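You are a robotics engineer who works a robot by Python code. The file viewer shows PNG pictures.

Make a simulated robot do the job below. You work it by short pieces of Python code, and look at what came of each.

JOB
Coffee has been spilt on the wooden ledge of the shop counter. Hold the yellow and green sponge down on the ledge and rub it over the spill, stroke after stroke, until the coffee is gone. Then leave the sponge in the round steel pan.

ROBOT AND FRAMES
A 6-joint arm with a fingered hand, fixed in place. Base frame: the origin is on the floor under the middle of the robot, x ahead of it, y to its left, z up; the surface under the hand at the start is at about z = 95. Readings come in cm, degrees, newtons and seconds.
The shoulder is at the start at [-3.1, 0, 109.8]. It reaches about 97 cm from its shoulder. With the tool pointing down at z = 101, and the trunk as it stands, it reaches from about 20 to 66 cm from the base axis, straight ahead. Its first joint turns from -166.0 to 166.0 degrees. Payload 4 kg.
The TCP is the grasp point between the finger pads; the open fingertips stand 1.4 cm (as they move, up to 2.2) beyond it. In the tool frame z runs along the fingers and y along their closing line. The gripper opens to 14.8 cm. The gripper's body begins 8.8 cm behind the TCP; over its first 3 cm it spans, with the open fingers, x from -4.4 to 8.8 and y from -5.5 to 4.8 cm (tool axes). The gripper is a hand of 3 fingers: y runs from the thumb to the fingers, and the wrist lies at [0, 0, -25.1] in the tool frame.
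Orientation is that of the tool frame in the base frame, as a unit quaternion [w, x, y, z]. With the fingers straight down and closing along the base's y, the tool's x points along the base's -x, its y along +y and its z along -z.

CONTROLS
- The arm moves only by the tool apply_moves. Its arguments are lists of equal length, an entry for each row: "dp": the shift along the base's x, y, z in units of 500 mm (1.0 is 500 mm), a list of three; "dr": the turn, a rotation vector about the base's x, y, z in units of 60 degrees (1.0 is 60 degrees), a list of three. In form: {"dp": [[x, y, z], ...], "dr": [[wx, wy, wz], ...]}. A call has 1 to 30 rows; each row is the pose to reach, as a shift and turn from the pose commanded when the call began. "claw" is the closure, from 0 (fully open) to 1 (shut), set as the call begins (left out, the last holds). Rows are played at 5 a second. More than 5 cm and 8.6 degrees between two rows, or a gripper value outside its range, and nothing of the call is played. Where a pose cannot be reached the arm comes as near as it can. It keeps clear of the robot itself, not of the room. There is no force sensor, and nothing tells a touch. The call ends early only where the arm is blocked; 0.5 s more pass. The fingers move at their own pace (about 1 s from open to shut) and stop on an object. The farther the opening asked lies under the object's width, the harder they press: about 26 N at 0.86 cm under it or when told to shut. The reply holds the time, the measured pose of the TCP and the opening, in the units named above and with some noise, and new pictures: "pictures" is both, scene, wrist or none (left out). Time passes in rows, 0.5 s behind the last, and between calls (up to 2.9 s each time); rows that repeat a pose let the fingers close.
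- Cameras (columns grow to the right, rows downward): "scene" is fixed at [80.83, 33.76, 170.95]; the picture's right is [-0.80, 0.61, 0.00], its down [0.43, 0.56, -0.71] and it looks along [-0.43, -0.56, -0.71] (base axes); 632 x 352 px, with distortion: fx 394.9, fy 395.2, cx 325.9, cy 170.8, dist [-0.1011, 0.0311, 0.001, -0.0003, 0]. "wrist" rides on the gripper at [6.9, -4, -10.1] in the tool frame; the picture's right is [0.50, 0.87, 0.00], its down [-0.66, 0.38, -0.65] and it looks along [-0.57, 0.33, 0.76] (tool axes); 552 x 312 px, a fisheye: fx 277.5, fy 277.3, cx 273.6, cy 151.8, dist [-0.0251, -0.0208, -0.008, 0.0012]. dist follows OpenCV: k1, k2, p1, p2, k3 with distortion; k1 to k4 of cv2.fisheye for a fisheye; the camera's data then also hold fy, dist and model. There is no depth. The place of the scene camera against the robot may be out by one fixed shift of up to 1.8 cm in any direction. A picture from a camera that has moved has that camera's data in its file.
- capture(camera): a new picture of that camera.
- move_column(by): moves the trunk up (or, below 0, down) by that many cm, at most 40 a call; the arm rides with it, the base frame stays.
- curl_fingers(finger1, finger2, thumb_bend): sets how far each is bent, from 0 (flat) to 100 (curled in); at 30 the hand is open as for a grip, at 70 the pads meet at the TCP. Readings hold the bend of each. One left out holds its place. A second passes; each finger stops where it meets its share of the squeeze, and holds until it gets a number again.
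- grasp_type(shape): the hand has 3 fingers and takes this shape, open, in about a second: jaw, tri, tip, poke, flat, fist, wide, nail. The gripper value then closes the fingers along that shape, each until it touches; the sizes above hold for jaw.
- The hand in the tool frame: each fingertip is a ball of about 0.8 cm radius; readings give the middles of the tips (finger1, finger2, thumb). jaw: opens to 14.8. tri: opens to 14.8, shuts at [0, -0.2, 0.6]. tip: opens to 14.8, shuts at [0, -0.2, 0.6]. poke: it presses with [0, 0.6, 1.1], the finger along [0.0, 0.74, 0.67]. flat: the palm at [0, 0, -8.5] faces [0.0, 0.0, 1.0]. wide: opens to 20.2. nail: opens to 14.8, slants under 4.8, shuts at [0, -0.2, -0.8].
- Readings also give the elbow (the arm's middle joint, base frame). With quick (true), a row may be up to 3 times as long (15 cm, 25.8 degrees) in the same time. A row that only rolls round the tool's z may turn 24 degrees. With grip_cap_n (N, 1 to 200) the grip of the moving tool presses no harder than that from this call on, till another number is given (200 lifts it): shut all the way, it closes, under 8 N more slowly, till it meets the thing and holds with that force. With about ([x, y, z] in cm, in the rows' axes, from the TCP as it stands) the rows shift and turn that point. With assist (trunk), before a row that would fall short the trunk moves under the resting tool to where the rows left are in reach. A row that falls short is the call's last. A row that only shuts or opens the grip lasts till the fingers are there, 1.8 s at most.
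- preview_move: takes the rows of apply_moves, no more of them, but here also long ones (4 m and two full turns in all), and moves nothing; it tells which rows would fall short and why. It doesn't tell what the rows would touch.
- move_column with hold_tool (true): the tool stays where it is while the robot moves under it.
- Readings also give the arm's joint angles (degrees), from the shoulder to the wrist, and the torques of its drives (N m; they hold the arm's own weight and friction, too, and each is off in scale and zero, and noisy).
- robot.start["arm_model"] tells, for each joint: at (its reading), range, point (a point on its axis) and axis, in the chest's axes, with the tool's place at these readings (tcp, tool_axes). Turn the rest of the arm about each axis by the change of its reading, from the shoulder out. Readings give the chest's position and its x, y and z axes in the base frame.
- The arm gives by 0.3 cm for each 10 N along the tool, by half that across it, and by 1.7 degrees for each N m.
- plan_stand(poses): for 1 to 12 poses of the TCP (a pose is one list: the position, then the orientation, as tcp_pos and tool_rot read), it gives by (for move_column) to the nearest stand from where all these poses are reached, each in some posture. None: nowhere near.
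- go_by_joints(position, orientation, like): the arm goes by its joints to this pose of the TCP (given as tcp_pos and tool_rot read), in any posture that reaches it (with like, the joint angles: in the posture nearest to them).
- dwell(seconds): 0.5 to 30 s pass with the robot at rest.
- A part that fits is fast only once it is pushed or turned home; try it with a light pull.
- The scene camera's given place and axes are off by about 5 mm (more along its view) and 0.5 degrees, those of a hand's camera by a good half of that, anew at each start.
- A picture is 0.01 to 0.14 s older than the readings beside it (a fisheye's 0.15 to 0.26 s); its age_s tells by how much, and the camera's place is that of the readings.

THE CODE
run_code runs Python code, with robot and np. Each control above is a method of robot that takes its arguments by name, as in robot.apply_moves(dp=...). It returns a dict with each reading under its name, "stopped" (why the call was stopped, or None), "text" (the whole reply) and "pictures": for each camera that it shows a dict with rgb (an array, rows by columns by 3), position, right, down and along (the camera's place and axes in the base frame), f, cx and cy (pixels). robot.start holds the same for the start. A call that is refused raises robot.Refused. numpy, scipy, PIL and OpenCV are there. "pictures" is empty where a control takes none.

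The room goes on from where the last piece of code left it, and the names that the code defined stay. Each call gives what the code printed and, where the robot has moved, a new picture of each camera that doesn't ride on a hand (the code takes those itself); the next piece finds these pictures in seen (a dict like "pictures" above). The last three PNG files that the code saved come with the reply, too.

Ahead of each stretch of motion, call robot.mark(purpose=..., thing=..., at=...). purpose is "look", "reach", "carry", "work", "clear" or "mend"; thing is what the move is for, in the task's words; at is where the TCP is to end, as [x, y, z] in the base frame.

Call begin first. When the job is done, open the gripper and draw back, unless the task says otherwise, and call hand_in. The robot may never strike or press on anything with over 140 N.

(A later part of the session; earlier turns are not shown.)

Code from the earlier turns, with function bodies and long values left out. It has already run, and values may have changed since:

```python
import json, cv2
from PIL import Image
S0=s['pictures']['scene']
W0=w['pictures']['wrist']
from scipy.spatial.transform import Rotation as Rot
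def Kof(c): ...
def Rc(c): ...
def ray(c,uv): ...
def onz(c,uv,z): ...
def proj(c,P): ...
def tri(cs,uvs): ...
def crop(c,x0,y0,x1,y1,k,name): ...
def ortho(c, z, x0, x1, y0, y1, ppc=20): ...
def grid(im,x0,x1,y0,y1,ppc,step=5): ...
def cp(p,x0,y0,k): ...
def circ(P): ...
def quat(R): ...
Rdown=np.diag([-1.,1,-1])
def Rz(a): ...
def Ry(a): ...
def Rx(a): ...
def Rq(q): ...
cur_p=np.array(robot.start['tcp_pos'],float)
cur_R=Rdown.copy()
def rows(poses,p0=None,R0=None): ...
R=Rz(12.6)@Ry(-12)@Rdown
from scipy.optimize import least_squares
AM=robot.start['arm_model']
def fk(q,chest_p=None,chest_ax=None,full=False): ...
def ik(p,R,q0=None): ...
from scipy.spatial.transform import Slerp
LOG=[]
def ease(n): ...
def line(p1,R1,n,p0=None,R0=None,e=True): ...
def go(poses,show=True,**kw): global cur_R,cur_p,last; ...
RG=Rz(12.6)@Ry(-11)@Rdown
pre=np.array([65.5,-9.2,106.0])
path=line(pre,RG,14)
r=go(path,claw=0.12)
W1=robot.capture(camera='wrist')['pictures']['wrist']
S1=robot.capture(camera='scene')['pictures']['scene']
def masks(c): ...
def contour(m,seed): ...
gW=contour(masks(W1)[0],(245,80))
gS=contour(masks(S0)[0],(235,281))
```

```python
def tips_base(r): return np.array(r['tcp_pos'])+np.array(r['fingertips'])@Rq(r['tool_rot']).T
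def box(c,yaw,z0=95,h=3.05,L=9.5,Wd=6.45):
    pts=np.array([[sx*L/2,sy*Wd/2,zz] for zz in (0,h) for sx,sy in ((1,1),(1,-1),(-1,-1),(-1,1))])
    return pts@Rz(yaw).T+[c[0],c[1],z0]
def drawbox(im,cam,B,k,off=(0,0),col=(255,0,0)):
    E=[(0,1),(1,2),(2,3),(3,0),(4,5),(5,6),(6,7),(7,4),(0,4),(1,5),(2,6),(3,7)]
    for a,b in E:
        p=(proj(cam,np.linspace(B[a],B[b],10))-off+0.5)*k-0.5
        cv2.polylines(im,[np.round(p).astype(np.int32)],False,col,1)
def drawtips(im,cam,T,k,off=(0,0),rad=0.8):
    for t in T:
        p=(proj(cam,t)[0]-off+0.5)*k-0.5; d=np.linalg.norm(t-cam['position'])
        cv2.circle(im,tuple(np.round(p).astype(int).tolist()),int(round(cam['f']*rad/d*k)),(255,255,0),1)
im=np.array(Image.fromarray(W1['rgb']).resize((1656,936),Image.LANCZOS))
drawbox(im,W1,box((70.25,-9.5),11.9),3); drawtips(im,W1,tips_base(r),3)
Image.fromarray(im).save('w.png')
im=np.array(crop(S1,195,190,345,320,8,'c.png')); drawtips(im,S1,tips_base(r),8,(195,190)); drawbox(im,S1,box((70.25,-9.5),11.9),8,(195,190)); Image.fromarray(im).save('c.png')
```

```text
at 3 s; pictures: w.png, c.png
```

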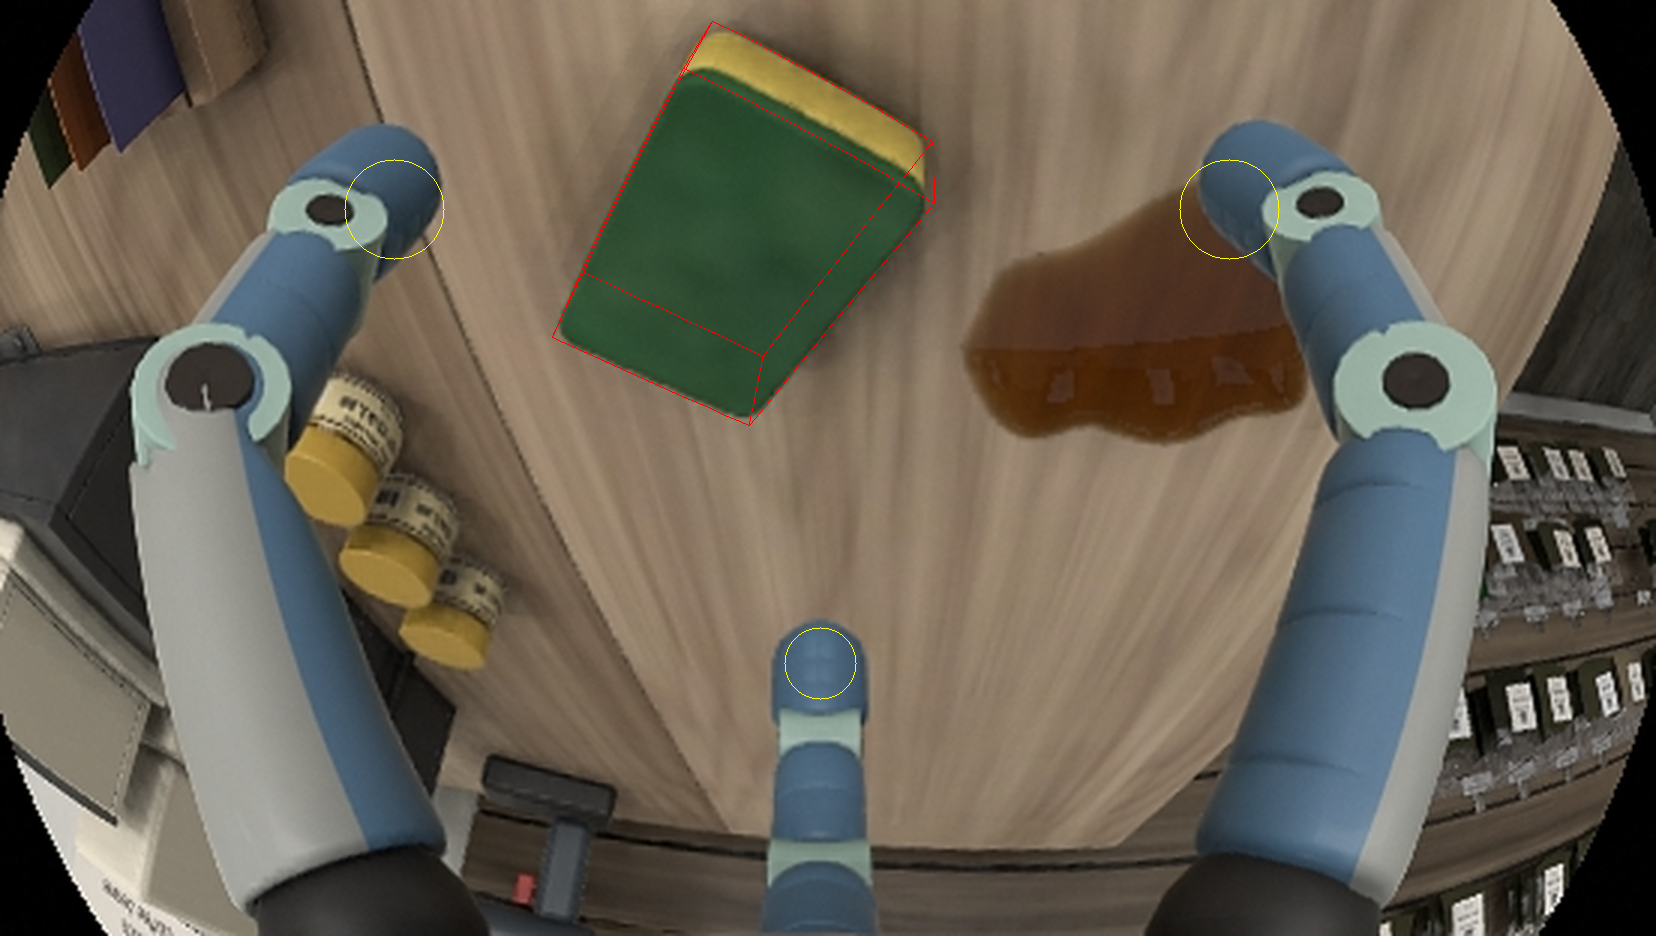

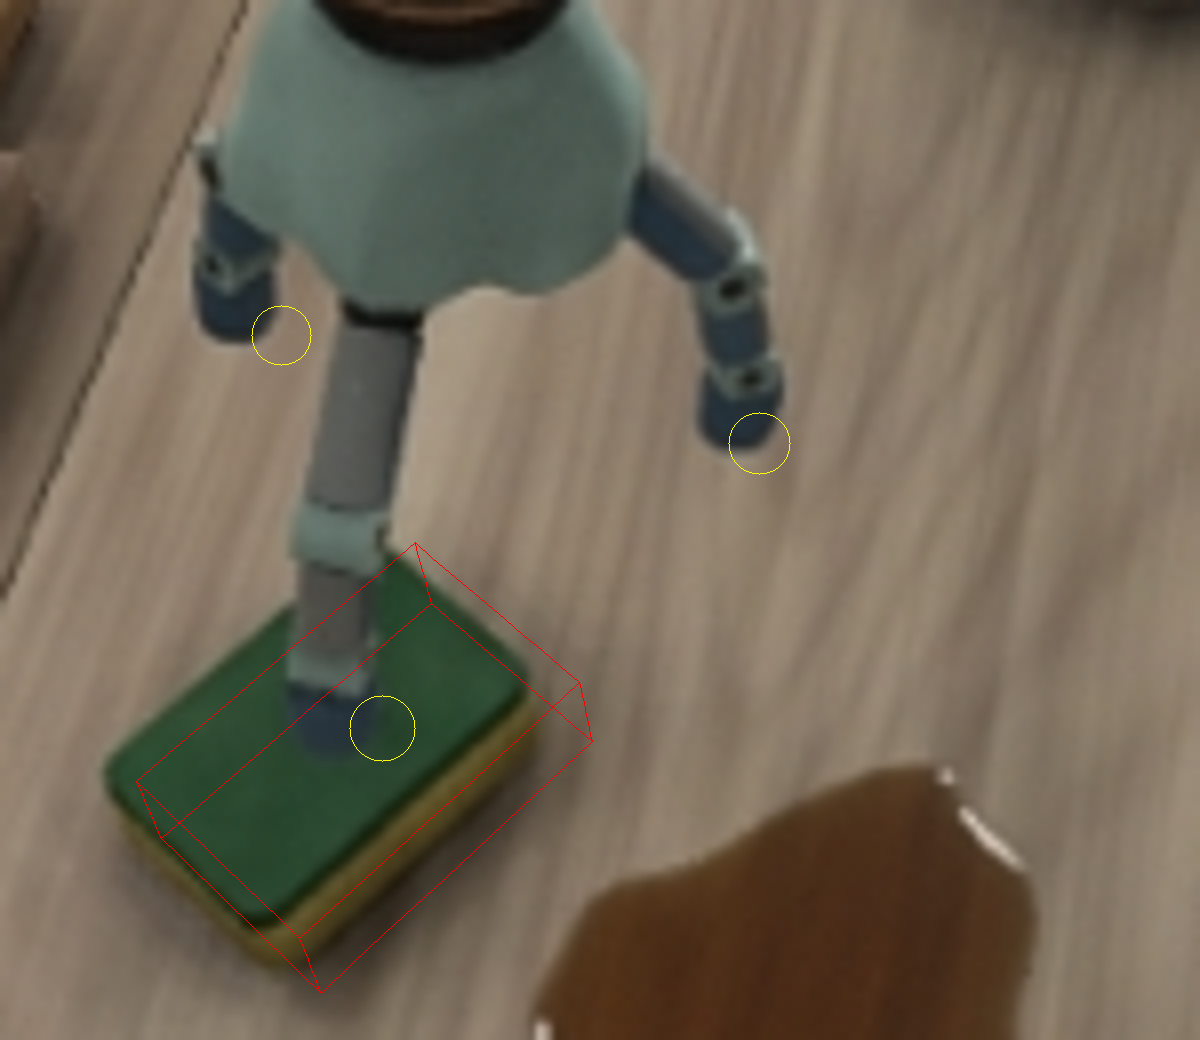

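```python
RG=Rz(11.9)@Ry(-7.5)@Rdown
pg=np.array([69.55,-7.2,97.7])
from scipy.interpolate import CubicSpline, PchipInterpolator
def spline(wps,Rs,n,e=True):
    P=np.array([cur_p]+list(wps),float); RR=Rot.from_matrix([cur_R]+list(Rs))
    d=np.r_[0,np.cumsum(np.linalg.norm(np.diff(P,axis=0),axis=1))]; d/=d[-1]
    f=PchipInterpolator(d,P); s=Slerp(d,RR); ts=ease(n) if e else np.arange(1,n+1)/n
    return [(f(min(t,1)),s(min(t,1)).as_matrix()) for t in ts]
path=spline([[67.9,-7.55,101.3],pg],[RG,RG],8)
for p,R in path: print(p,ik(p,R,[5,50,0,40,0,80,-110])[0])
print(robot.preview_move(**rows(path))['text'])
robot.mark(purpose='reach',thing='yellow and green sponge',at=pg.tolist())
r=go(path,claw=0.15)
def look(names=('wrist','scene')):
    return [robot.capture(camera=n)['pictures'][n] for n in names]
W2,S2=look()
im=np.array(Image.fromarray(W2['rgb']).resize((1656,936),Image.LANCZOS))
drawbox(im,W2,box((70.25,-9.5),11.9),3); drawtips(im,W2,tips_base(r),3)
Image.fromarray(im).save('w.png'); crop(S2,185,210,345,345,8,'c.png'); print(tips_base(r))
```

```text
[ 65.84  -8.88 105.36] [   9.24   39.65   -0.     50.94    5.56   70.92 -112.86]
[ 66.33  -8.47 104.44] [   8.66   41.49    0.     48.89    5.06   71.72 -111.99]
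[ 66.92  -8.03 103.28] [   8.03   43.91    0.     46.05    4.49   72.88 -111.02]
[ 67.57  -7.67 101.98] [   7.48   46.83    0.     42.42    3.93   74.44 -110.1 ]
[ 68.21  -7.46 100.66] [   7.13   49.47    0.     39.34    3.64   75.3  -109.56]
[68.78 -7.3  99.43] [   6.91   51.45   -0.     37.43    3.58   75.21 -109.34]
[69.23 -7.22 98.42] [   6.78   53.18    0.     35.66    3.54   75.26 -109.2 ]
[69.55 -7.2  97.7 ] [   6.72   54.46   -0.     34.25    3.52   75.37 -109.13]
every row is in reach
fingertips at the last pose, as now bent (base frame): [[62.8, -5.0, 96.2], [75.0, -2.4, 97.9], [71.2, -14.5, 97.1]]
time: 5.4
tcp_pos: [69.64, -7.28, 97.67]
tool_rot: [0.065, -0.106, 0.992, 0.007]
width: 12.44
shape: jaw
bend: [36.0, 36.0, 37.0]
fingertips: [[6.07, 3.54, 0.6], [-6.17, 3.62, 0.62], [-0.01, -7.08, 0.61]]
joint angles: [6.8, 55.0, 0.0, 33.1, 3.4, 76.0, -109.5]
joint torques: [0.62, -25.46, -0.38, -7.3, 0.06, -0.1, -0.04]
elbow: [31.92, -3.76, 122.87]
joints allow a turn about the tool's z of: [280.0, -60.0]
trunk travel left (down, up): [-25.0, 6.7]
chest position: [-6.1, -0.04, 110.33]
chest axes: [[0.9881, 0.0, -0.154], [0.0, 1.0, 0.0], [0.154, 0.0, 0.9881]]
cmd [69.55 -7.2  97.7 ] err [ 0.09 -0.08 -0.03] rot err [0.01 0.   0.3 ]
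[[ 63.09  -5.07  96.28]
 [ 74.93  -2.43  97.86]
 [ 71.22 -14.18  97.07]]
at 5 s; pictures: scene, w.png, c.png
```

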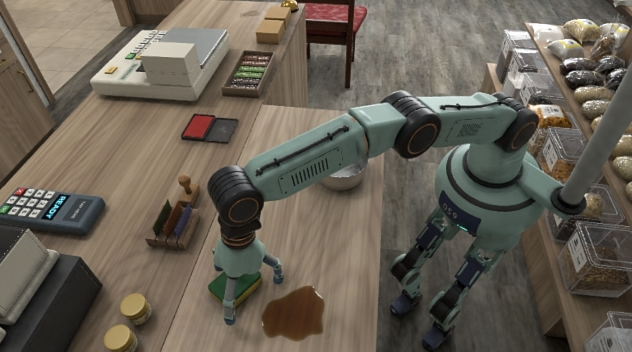

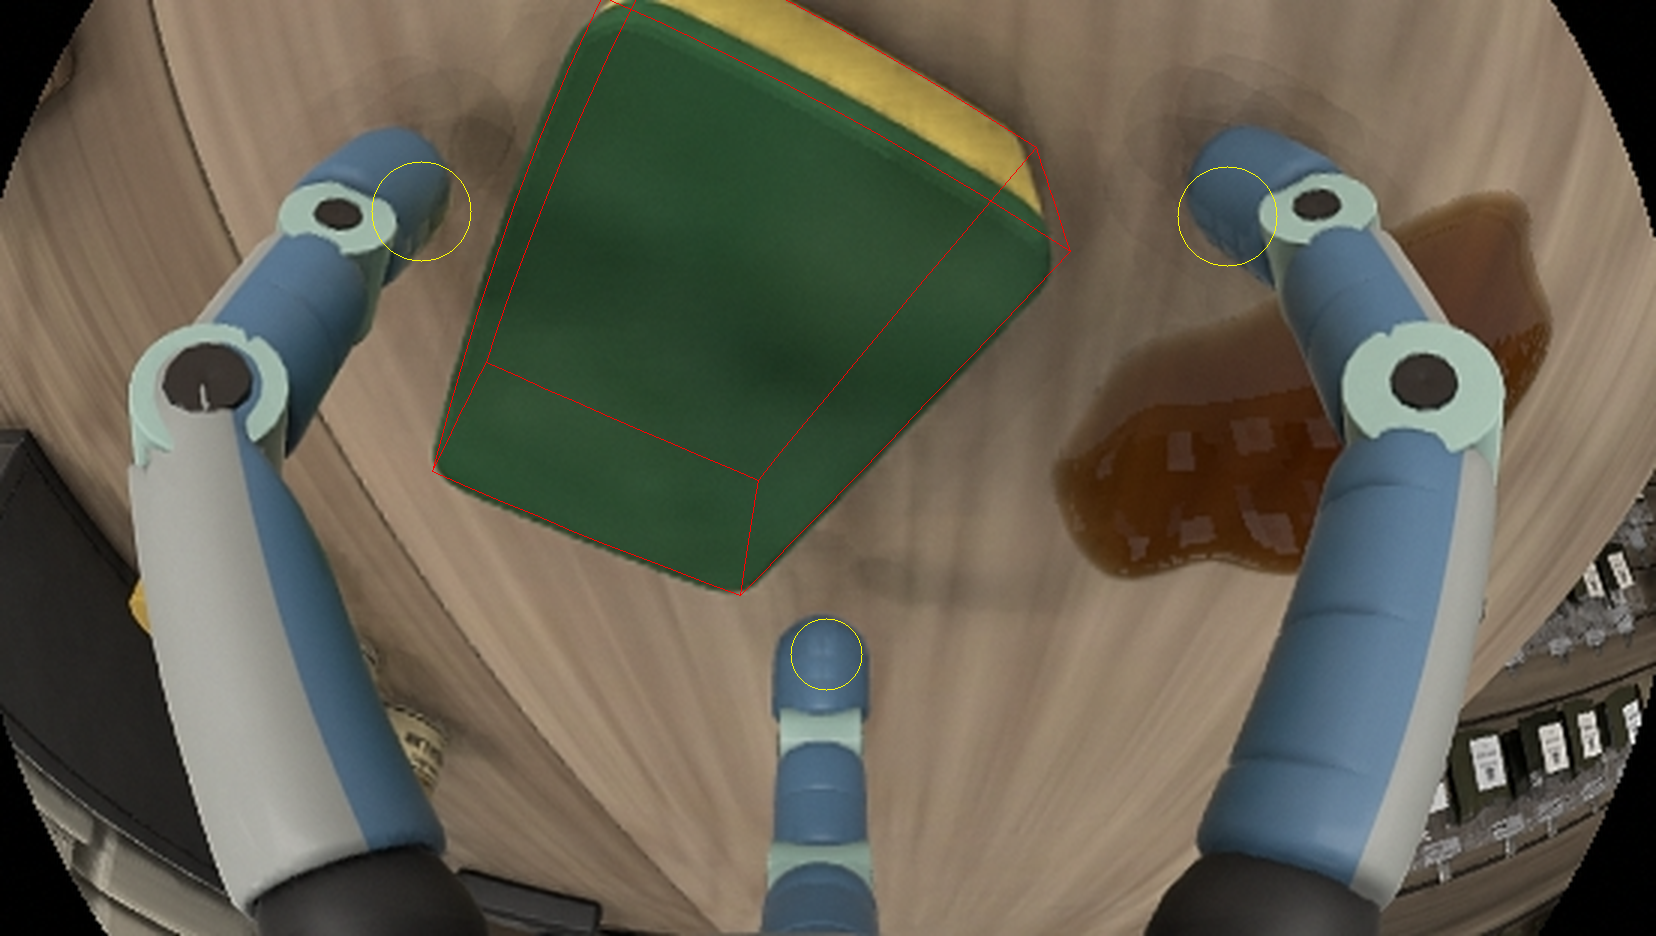

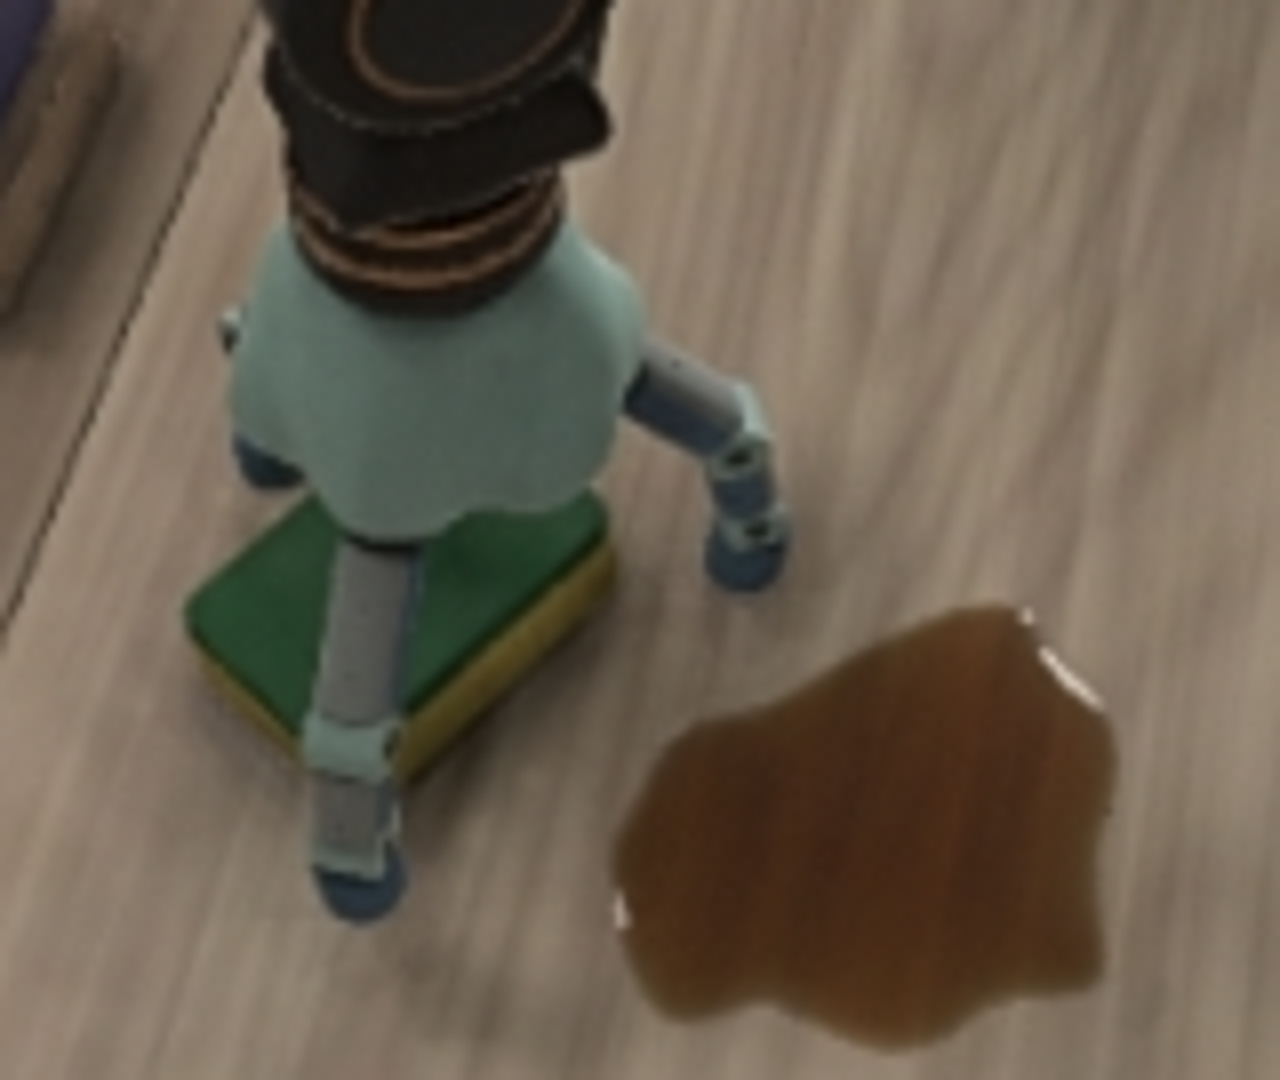

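```python
gW2=contour(masks(W2)[0],(245,100))
def sdist(P,c,yaw,L,Wd,rc):
    Q=np.abs((P-c)@Rz(yaw)[:2,:2])-[L/2-rc,Wd/2-rc]
    return np.linalg.norm(np.maximum(Q,0),axis=1)+np.minimum(Q.max(1),0)-rc
def res(x):
    o=[]
    for c,g in ((W1,gW),(W2,gW2)):
        g=g[g[:,1]>3][::5]
        P=onz(c,g,x[5])[:,:2]; u=((P-x[:2])@Rz(x[2])[:2,:2])[:,0]
        d=sdist(P,x[:2],x[2],x[3],x[4],0.8); 
        d2=sdist(onz(c,g,x[5]-0.55)[:,:2],x[:2],x[2],x[3],x[4],0.8)
        o.append(np.minimum(d,d2))
    return np.concatenate(o)
s=least_squares(res,[70.2,-9.5,11.9,9.5,6.45,98],loss='soft_l1',f_scale=0.05);print(s.x,np.std(s.fun))
for z in (94.4,94.7,95,95.3,95.6):
    A=[cv2.cvtColor(ortho(c,z,66,72,-4,3,20),cv2.COLOR_RGB2LAB)[...,2].astype(np.float32) for c in (W1,W2)]
    m=cv2.matchTemplate(A[0],A[1][15:-15,15:-15],cv2.TM_CCOEFF_NORMED); _,mx,_,loc=cv2.minMaxLoc(m); print(z,round(mx,3),(np.array(loc)-15)/20)
```

```text
[69.79 -9.72 11.9   9.04  6.18 98.62] 0.029707744850201032
94.4 0.886 [0.35 0.05]
94.7 0.893 [0.25 0.05]
95 0.897 [0.15 0.05]
95.3 0.892 [0.1 0.1]
95.6 0.879 [0.  0.1]
at 5 s; pictures: none, as the robot has not moved
```

```python
robot.mark(purpose='reach',thing='yellow and green sponge',at=pg.tolist())
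r=robot.curl_fingers(finger1=63,finger2=63,thumb_bend=45); print(r['text'])
W3,S3=look()
im=np.array(Image.fromarray(W3['rgb']).resize((1656,936),Image.LANCZOS))
drawbox(im,W3,box((70.25,-9.5),11.9),3); drawtips(im,W3,tips_base(r),3)
Image.fromarray(im).save('w.png'); crop(S3,185,210,345,345,8,'c.png'); print(tips_base(r))
```

```text
time: 6.7
tcp_pos: [69.6, -7.27, 97.71]
tool_rot: [0.066, -0.106, 0.992, 0.007]
width: 5.8
shape: fingers
bend: [60.0, 60.0, 44.0]
fingertips: [[2.2, 1.21, 0.66], [-2.15, 1.31, 0.76], [0.0, -5.65, 0.69]]
joint angles: [6.8, 54.9, 0.0, 33.3, 3.4, 75.9, -109.4]
joint torques: [0.64, -25.03, -0.24, -6.58, -0.16, -0.09, 0.03]
elbow: [31.82, -3.98, 122.81]
trunk travel left (down, up): [-25.0, 6.7]
chest position: [-6.08, -0.03, 110.34]
chest axes: [[0.9881, 0.0, -0.1541], [0.0, 1.0, 0.0], [0.1541, 0.0, 0.9881]]
[[ 67.3   -6.53  96.76]
 [ 71.5   -5.52  97.24]
 [ 70.88 -12.77  97.03]]
at 7 s; pictures: scene, w.png, c.png
```

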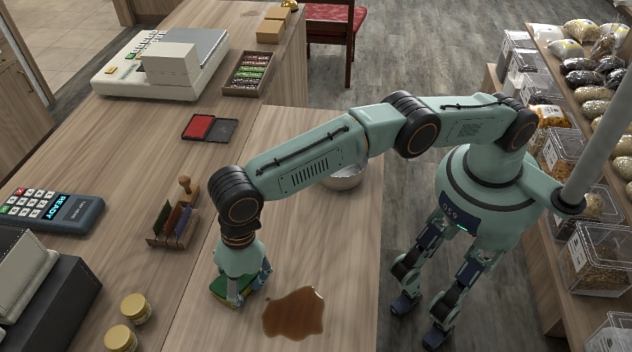

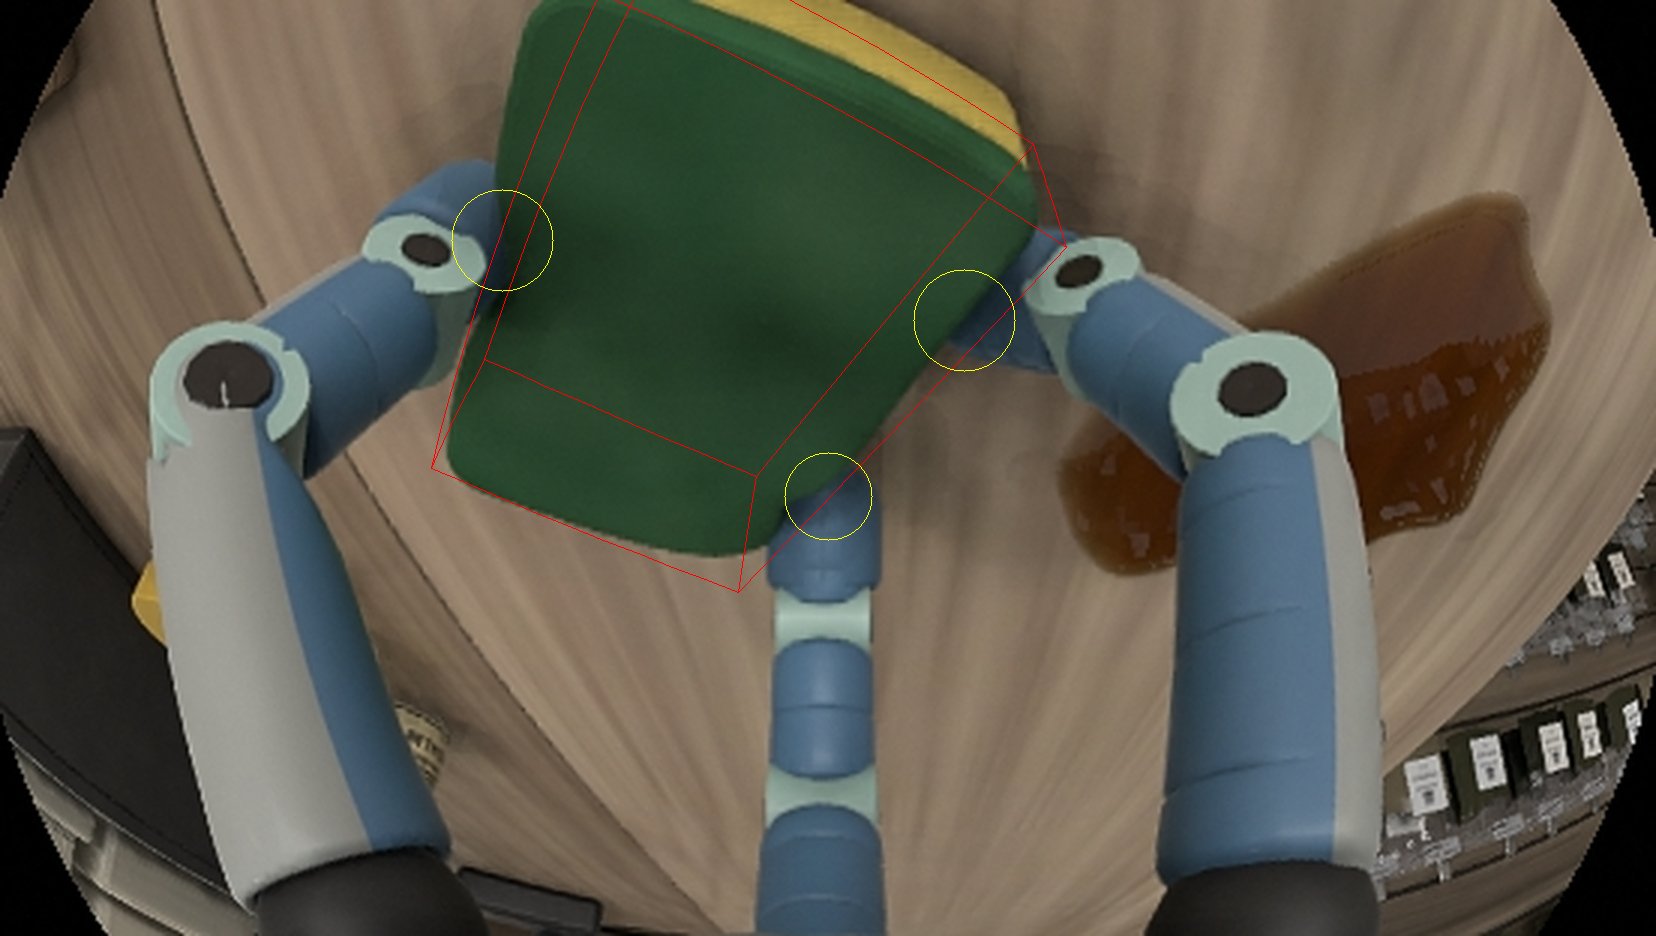

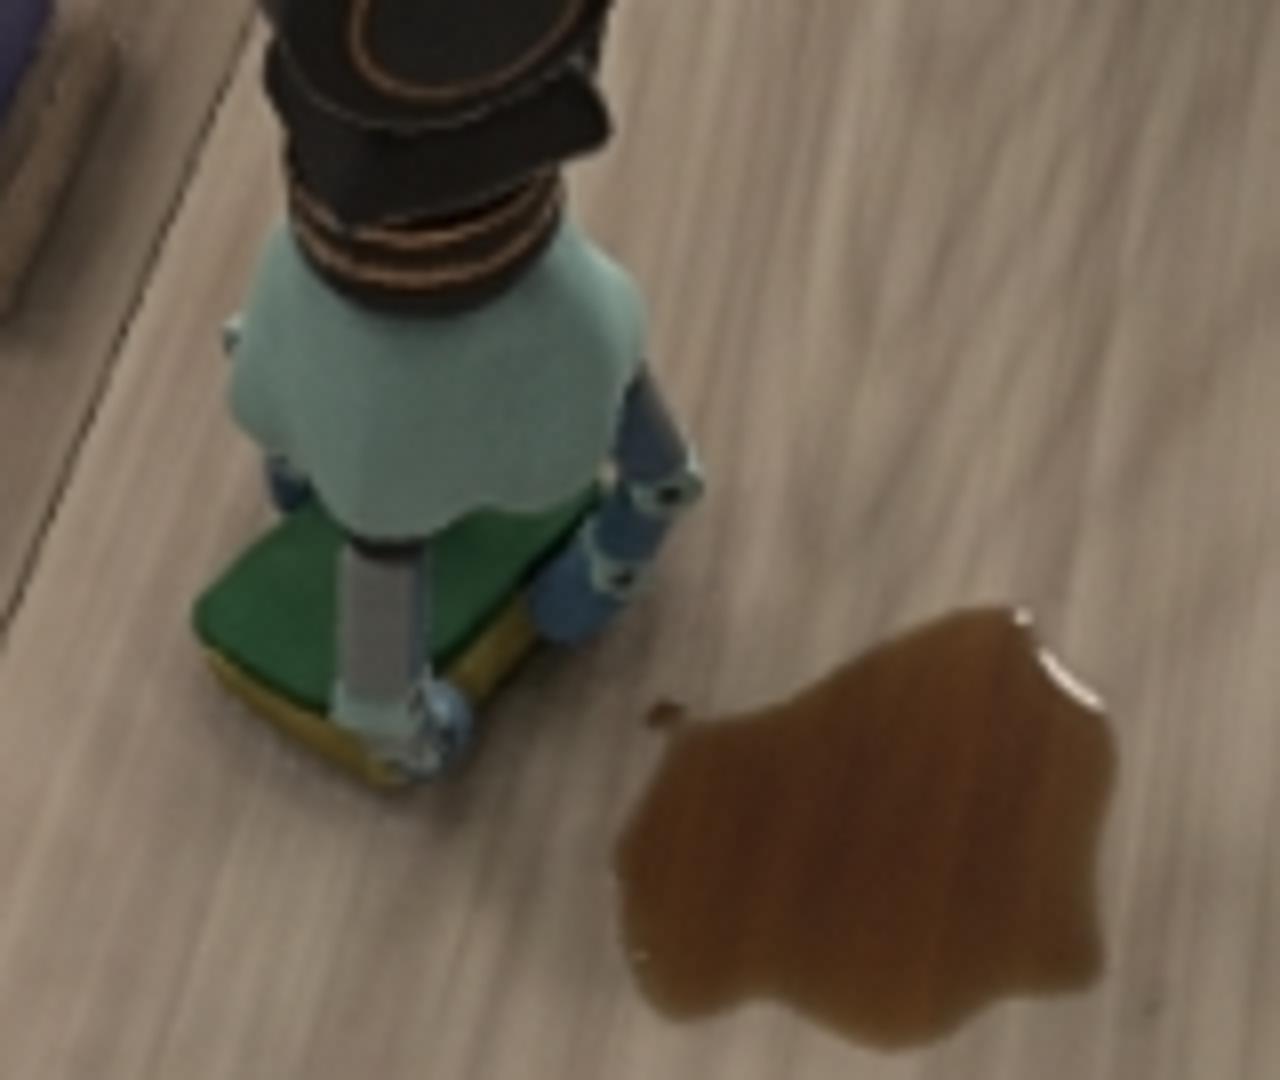

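```python
OFF=np.array([0.55,-2.15])   # sponge centre minus TCP
def T(x,y,z): return np.array([x-OFF[0],y-OFF[1],z])
zp=97.3
path=spline([T(68.0,-7.5,zp),T(67.0,-2,zp),T(66.3,9.0,zp)],[RG]*3,12)
print(robot.preview_move(**rows(path))['text'])
robot.mark(purpose='work',thing='coffee spill',at=path[-1][0].tolist())
r=go(path)
def report(r):
    global Wn,Sn
    Wn,Sn=look()
    im=np.array(Image.fromarray(Wn['rgb']).resize((1380,780),Image.LANCZOS))
    Image.fromarray(im).save('w.png'); crop(Sn,205,230,385,352,7,'c.png'); print(tips_base(r))
report(r)
```

```text
every row is in reach
fingertips at the last pose, as now bent (base frame): [[63.6, 11.8, 96.3], [67.7, 12.9, 96.8], [67.0, 5.5, 96.7]]
time: 9.6
tcp_pos: [65.68, 10.89, 97.28]
tool_rot: [0.064, -0.106, 0.992, 0.004]
width: 5.66
shape: fingers
bend: [62.0, 62.0, 44.0]
fingertips: [[1.9, 1.09, 0.64], [-2.04, 1.18, 0.68], [-0.02, -5.82, 0.6]]
joint angles: [-9.5, 44.8, 0.0, 54.0, -1.6, 65.0, -92.3]
joint torques: [-1.48, -22.24, -0.43, -5.91, 0.49, -0.16, -0.01]
elbow: [28.96, 4.67, 128.87]
joints allow a turn about the tool's z of: [260.0, -80.0]
trunk travel left (down, up): [-25.0, 6.7]
chest position: [-6.1, -0.05, 110.33]
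chest axes: [[0.9881, 0.0, -0.154], [0.0, 1.0, 0.0001], [0.154, -0.0001, 0.9881]]
cmd [65.75 11.15 97.3 ] err [-0.07 -0.26 -0.02] rot err [-0.35  0.08  0.28]
[[63.69 11.57 96.4 ]
 [67.49 12.49 96.86]
 [67.    5.22 96.72]]
at 10 s; pictures: scene, w.png, c.png
```

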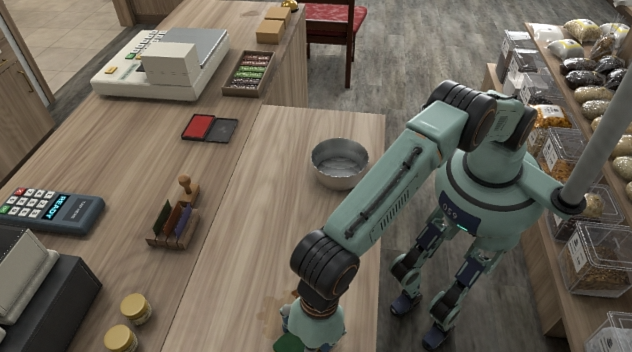

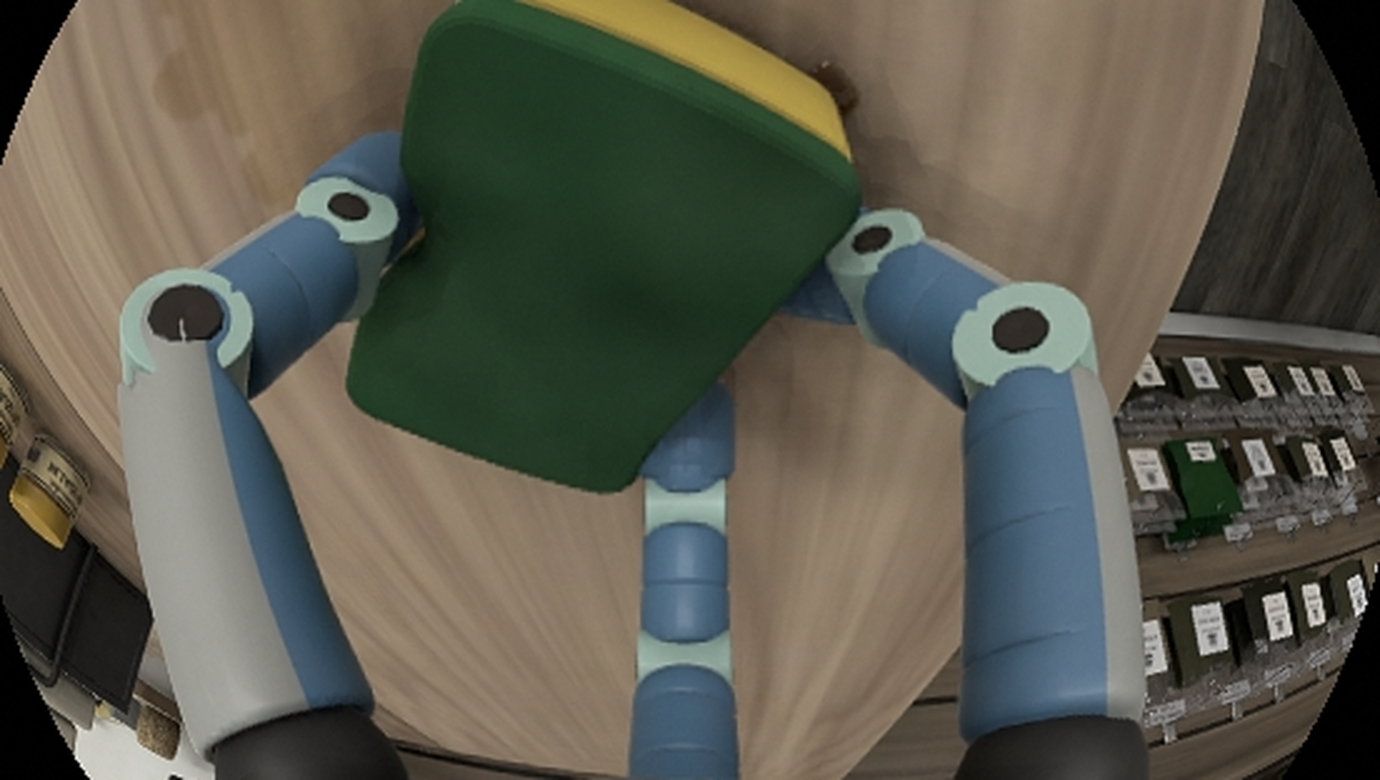

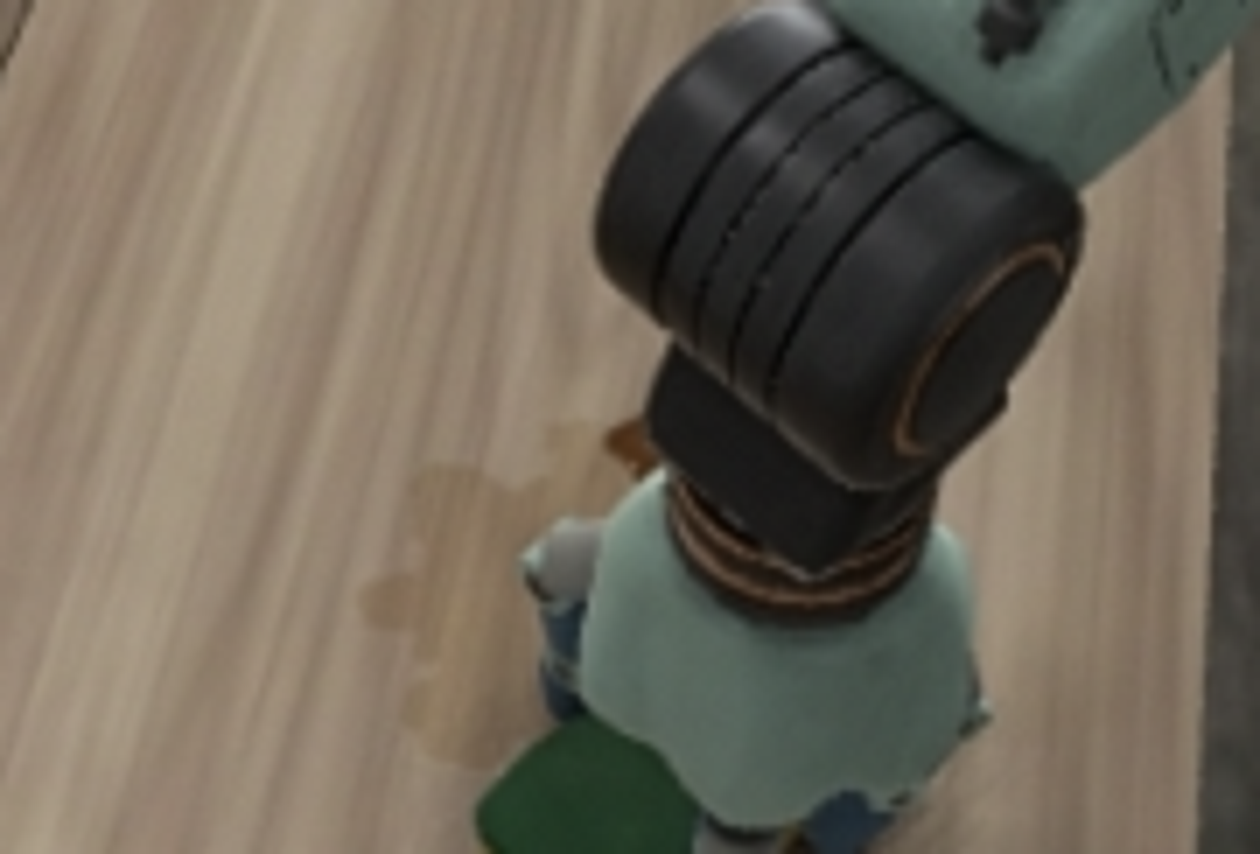

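```python
def shifted(c):
    d=dict(c); d['position']=np.array(c['position'])+[-0.85,0.6,0]; return d
def maps(name='m.png',ext=(48,80,-16,20),ppc=20):
    ims=[grid(ortho(c,95.1,*ext,ppc),*ext,ppc) for c in (shifted(Sn),Wn)]
    Image.fromarray(np.hstack(ims)).save(name)
maps()
print(onz(Wn,[(830/2.5,85/2.5)],95.1))
```

```text
[[60.85  9.86 95.1 ]]
at 10 s; pictures: m.png
```

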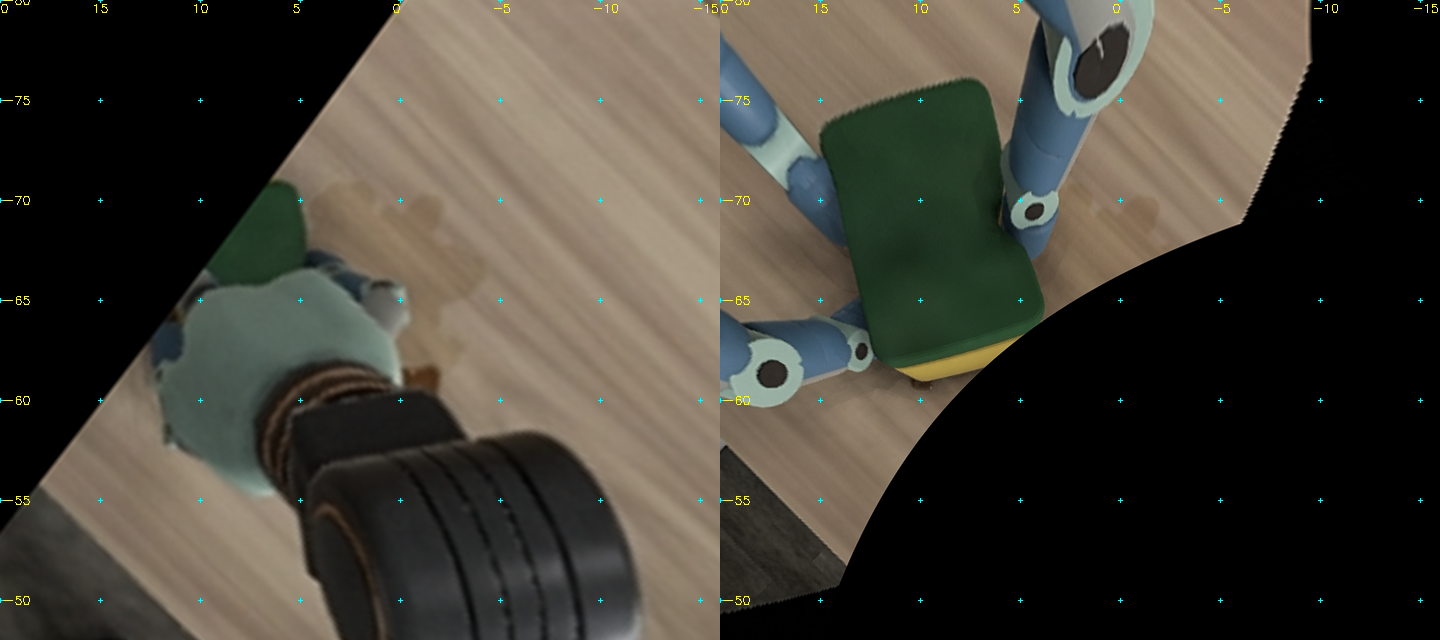

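```python
zp=97.2
path=spline([T(62.0,9.8,zp),T(59.8,7.0,zp),T(60.0,0,zp),T(60.5,-7.5,zp)],[RG]*4,14)
robot.mark(purpose='work',thing='coffee spill',at=path[-1][0].tolist())
r=go(path); report(r); maps()
```

```text
time: 12.8
tcp_pos: [59.95, -5.44, 97.3]
tool_rot: [0.065, -0.106, 0.992, 0.005]
width: 5.66
shape: fingers
bend: [62.0, 61.0, 45.0]
fingertips: [[1.98, 1.21, 0.74], [-2.05, 1.31, 0.66], [0.02, -5.7, 0.59]]
joint angles: [6.1, 33.4, 0.0, 75.8, 3.8, 55.0, -110.1]
joint torques: [1.29, -19.55, -0.41, -5.56, -0.34, -0.19, 0.07]
elbow: [24.6, -2.5, 135.32]
joints allow a turn about the tool's z of: [280.0, -60.0]
trunk travel left (down, up): [-25.0, 6.7]
chest position: [-6.1, -0.02, 110.33]
chest axes: [[0.9881, 0.0, -0.154], [0.0, 1.0, -0.0002], [0.154, 0.0002, 0.9881]]
cmd [59.95 -5.35 97.2 ] err [ 0.   -0.09  0.1 ] rot err [-0.22 -0.02  0.28]
[[ 57.87  -4.66  96.3 ]
 [ 61.74  -3.71  96.91]
 [ 61.21 -11.    96.73]]
at 13 s; pictures: scene, w.png, c.png, m.png
```

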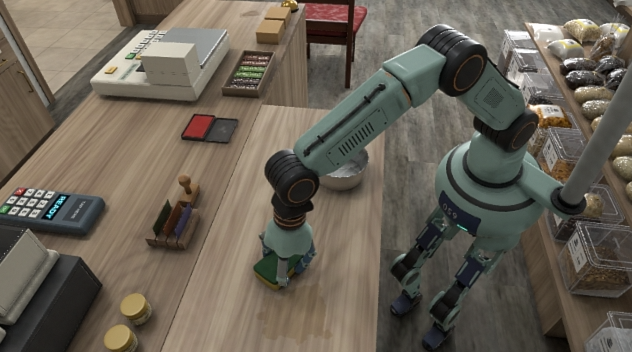

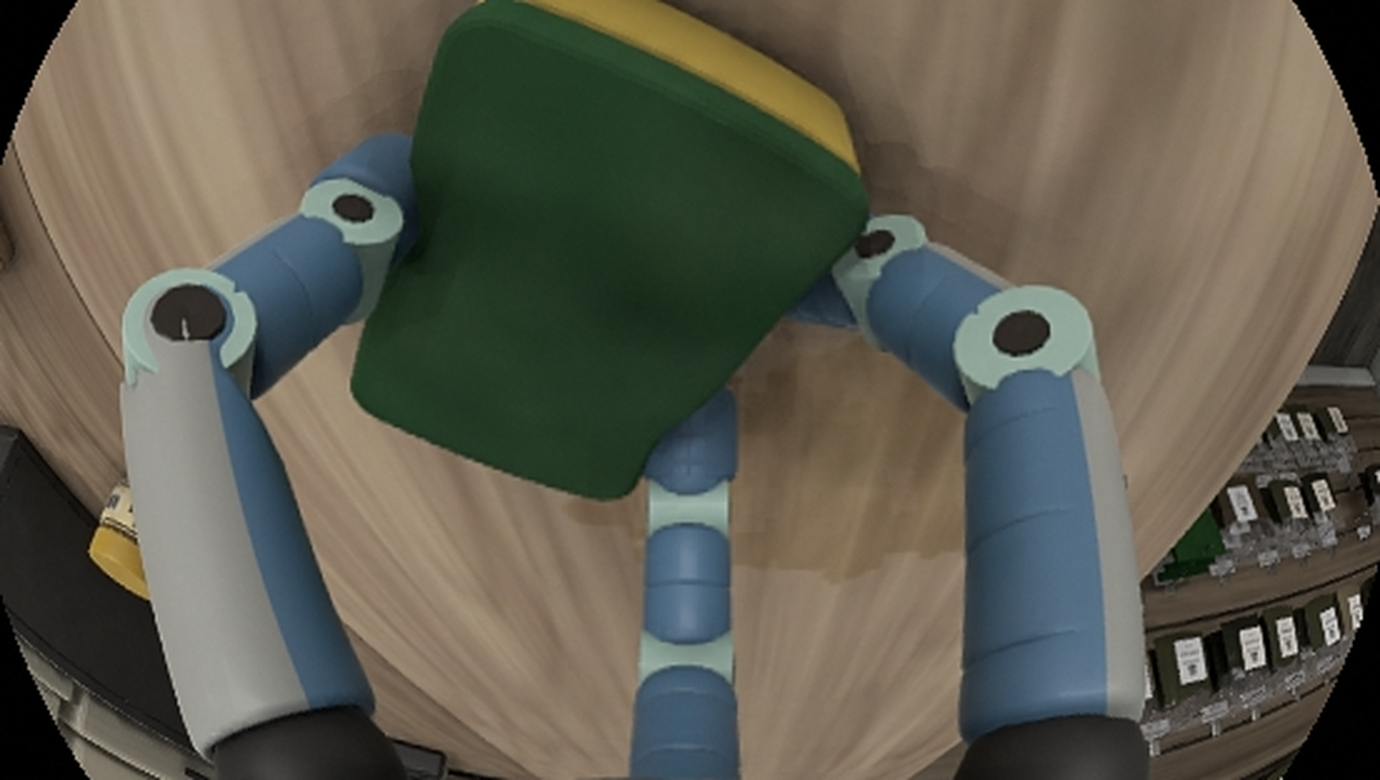

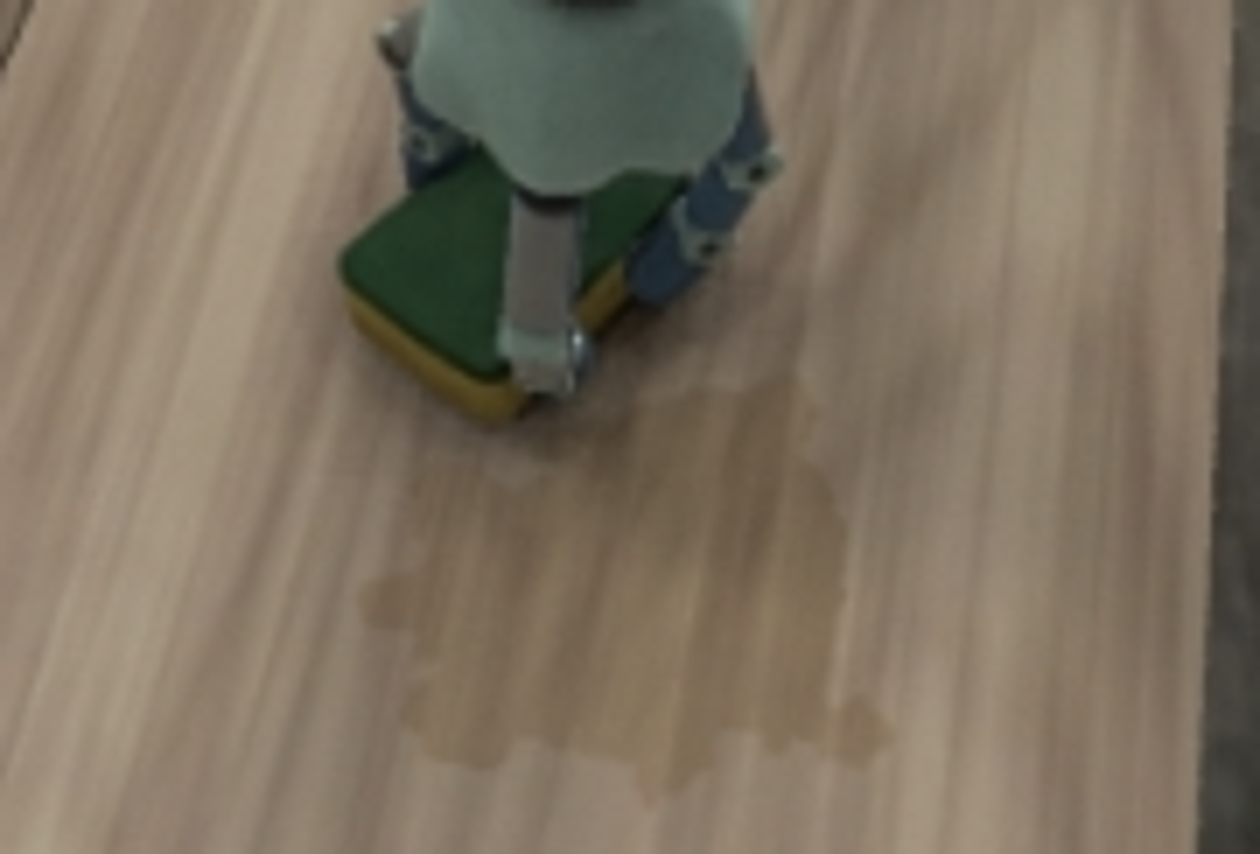

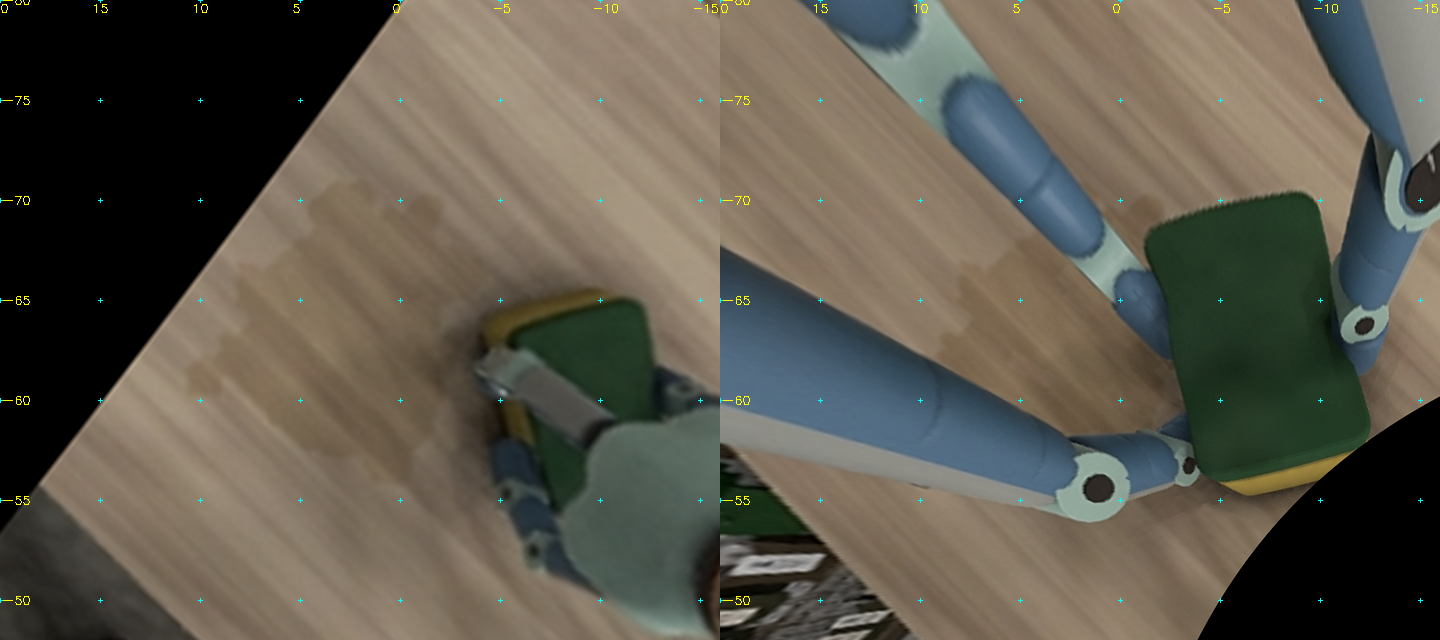

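```python
Sfilm=Sn
zp=97.15
wp=[(65.0,-6.5),(68.0,-3.5),(67.0,7.5),(64.8,10.0),(63.0,7.5),(63.0,-3.0),(60.5,-5.0),(58.5,-2.0),(59.5,9.0),(61.8,11.0),(64.5,7.5),(66.5,-3),(65.0,-9.0)]
def wipe(wp,z,n):
    P=np.array([cur_p]+[T(x,y,z) for x,y in wp]); d=np.r_[0,np.cumsum(np.linalg.norm(np.diff(P,axis=0),axis=1))]
    f=PchipInterpolator(d,P); w=np.ones(n); w[0]=w[-1]=0.55; t=np.cumsum(w)/w.sum()*d[-1]
    print('len',d[-1],'step',d[-1]/w.sum()); return [(f(min(s,d[-1])),RG) for s in t]
path=wipe(wp,zp,30)
print(robot.preview_move(**rows(path))['text'])
robot.mark(purpose='work',thing='coffee spill',at=path[-1][0].tolist())
r=go(path); report(r); maps()
```

```text
len 79.00306397416541 step 2.714881923510839
every row is in reach
fingertips at the last pose, as now bent (base frame): [[62.5, -6.2, 96.2], [66.2, -5.3, 96.7], [65.7, -12.5, 96.5]]
time: 19.3
tcp_pos: [64.53, -7.02, 97.18]
tool_rot: [0.065, -0.105, 0.992, 0.007]
width: 5.66
shape: fingers
bend: [62.0, 62.0, 45.0]
fingertips: [[1.92, 1.22, 0.75], [-1.98, 1.32, 0.62], [0.02, -5.7, 0.59]]
joint angles: [7.1, 41.4, 0.0, 60.6, 4.1, 62.1, -110.8]
joint torques: [1.25, -22.2, -0.32, -6.04, -0.35, -0.03, 0.1]
elbow: [27.97, -3.44, 130.85]
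joints allow a turn about the tool's z of: [280.0, -60.0]
trunk travel left (down, up): [-25.0, 6.7]
chest position: [-6.09, -0.02, 110.33]
chest axes: [[0.9881, -0.0001, -0.1541], [0.0, 1.0, -0.0002], [0.1541, 0.0002, 0.9881]]
cmd [64.45 -6.85 97.15] err [ 0.08 -0.17  0.03] rot err [0.01 0.   0.19]
[[ 62.51  -6.2   96.19]
 [ 66.25  -5.3   96.82]
 [ 65.78 -12.58  96.59]]
at 19 s; pictures: scene, w.png, c.png, m.png
```

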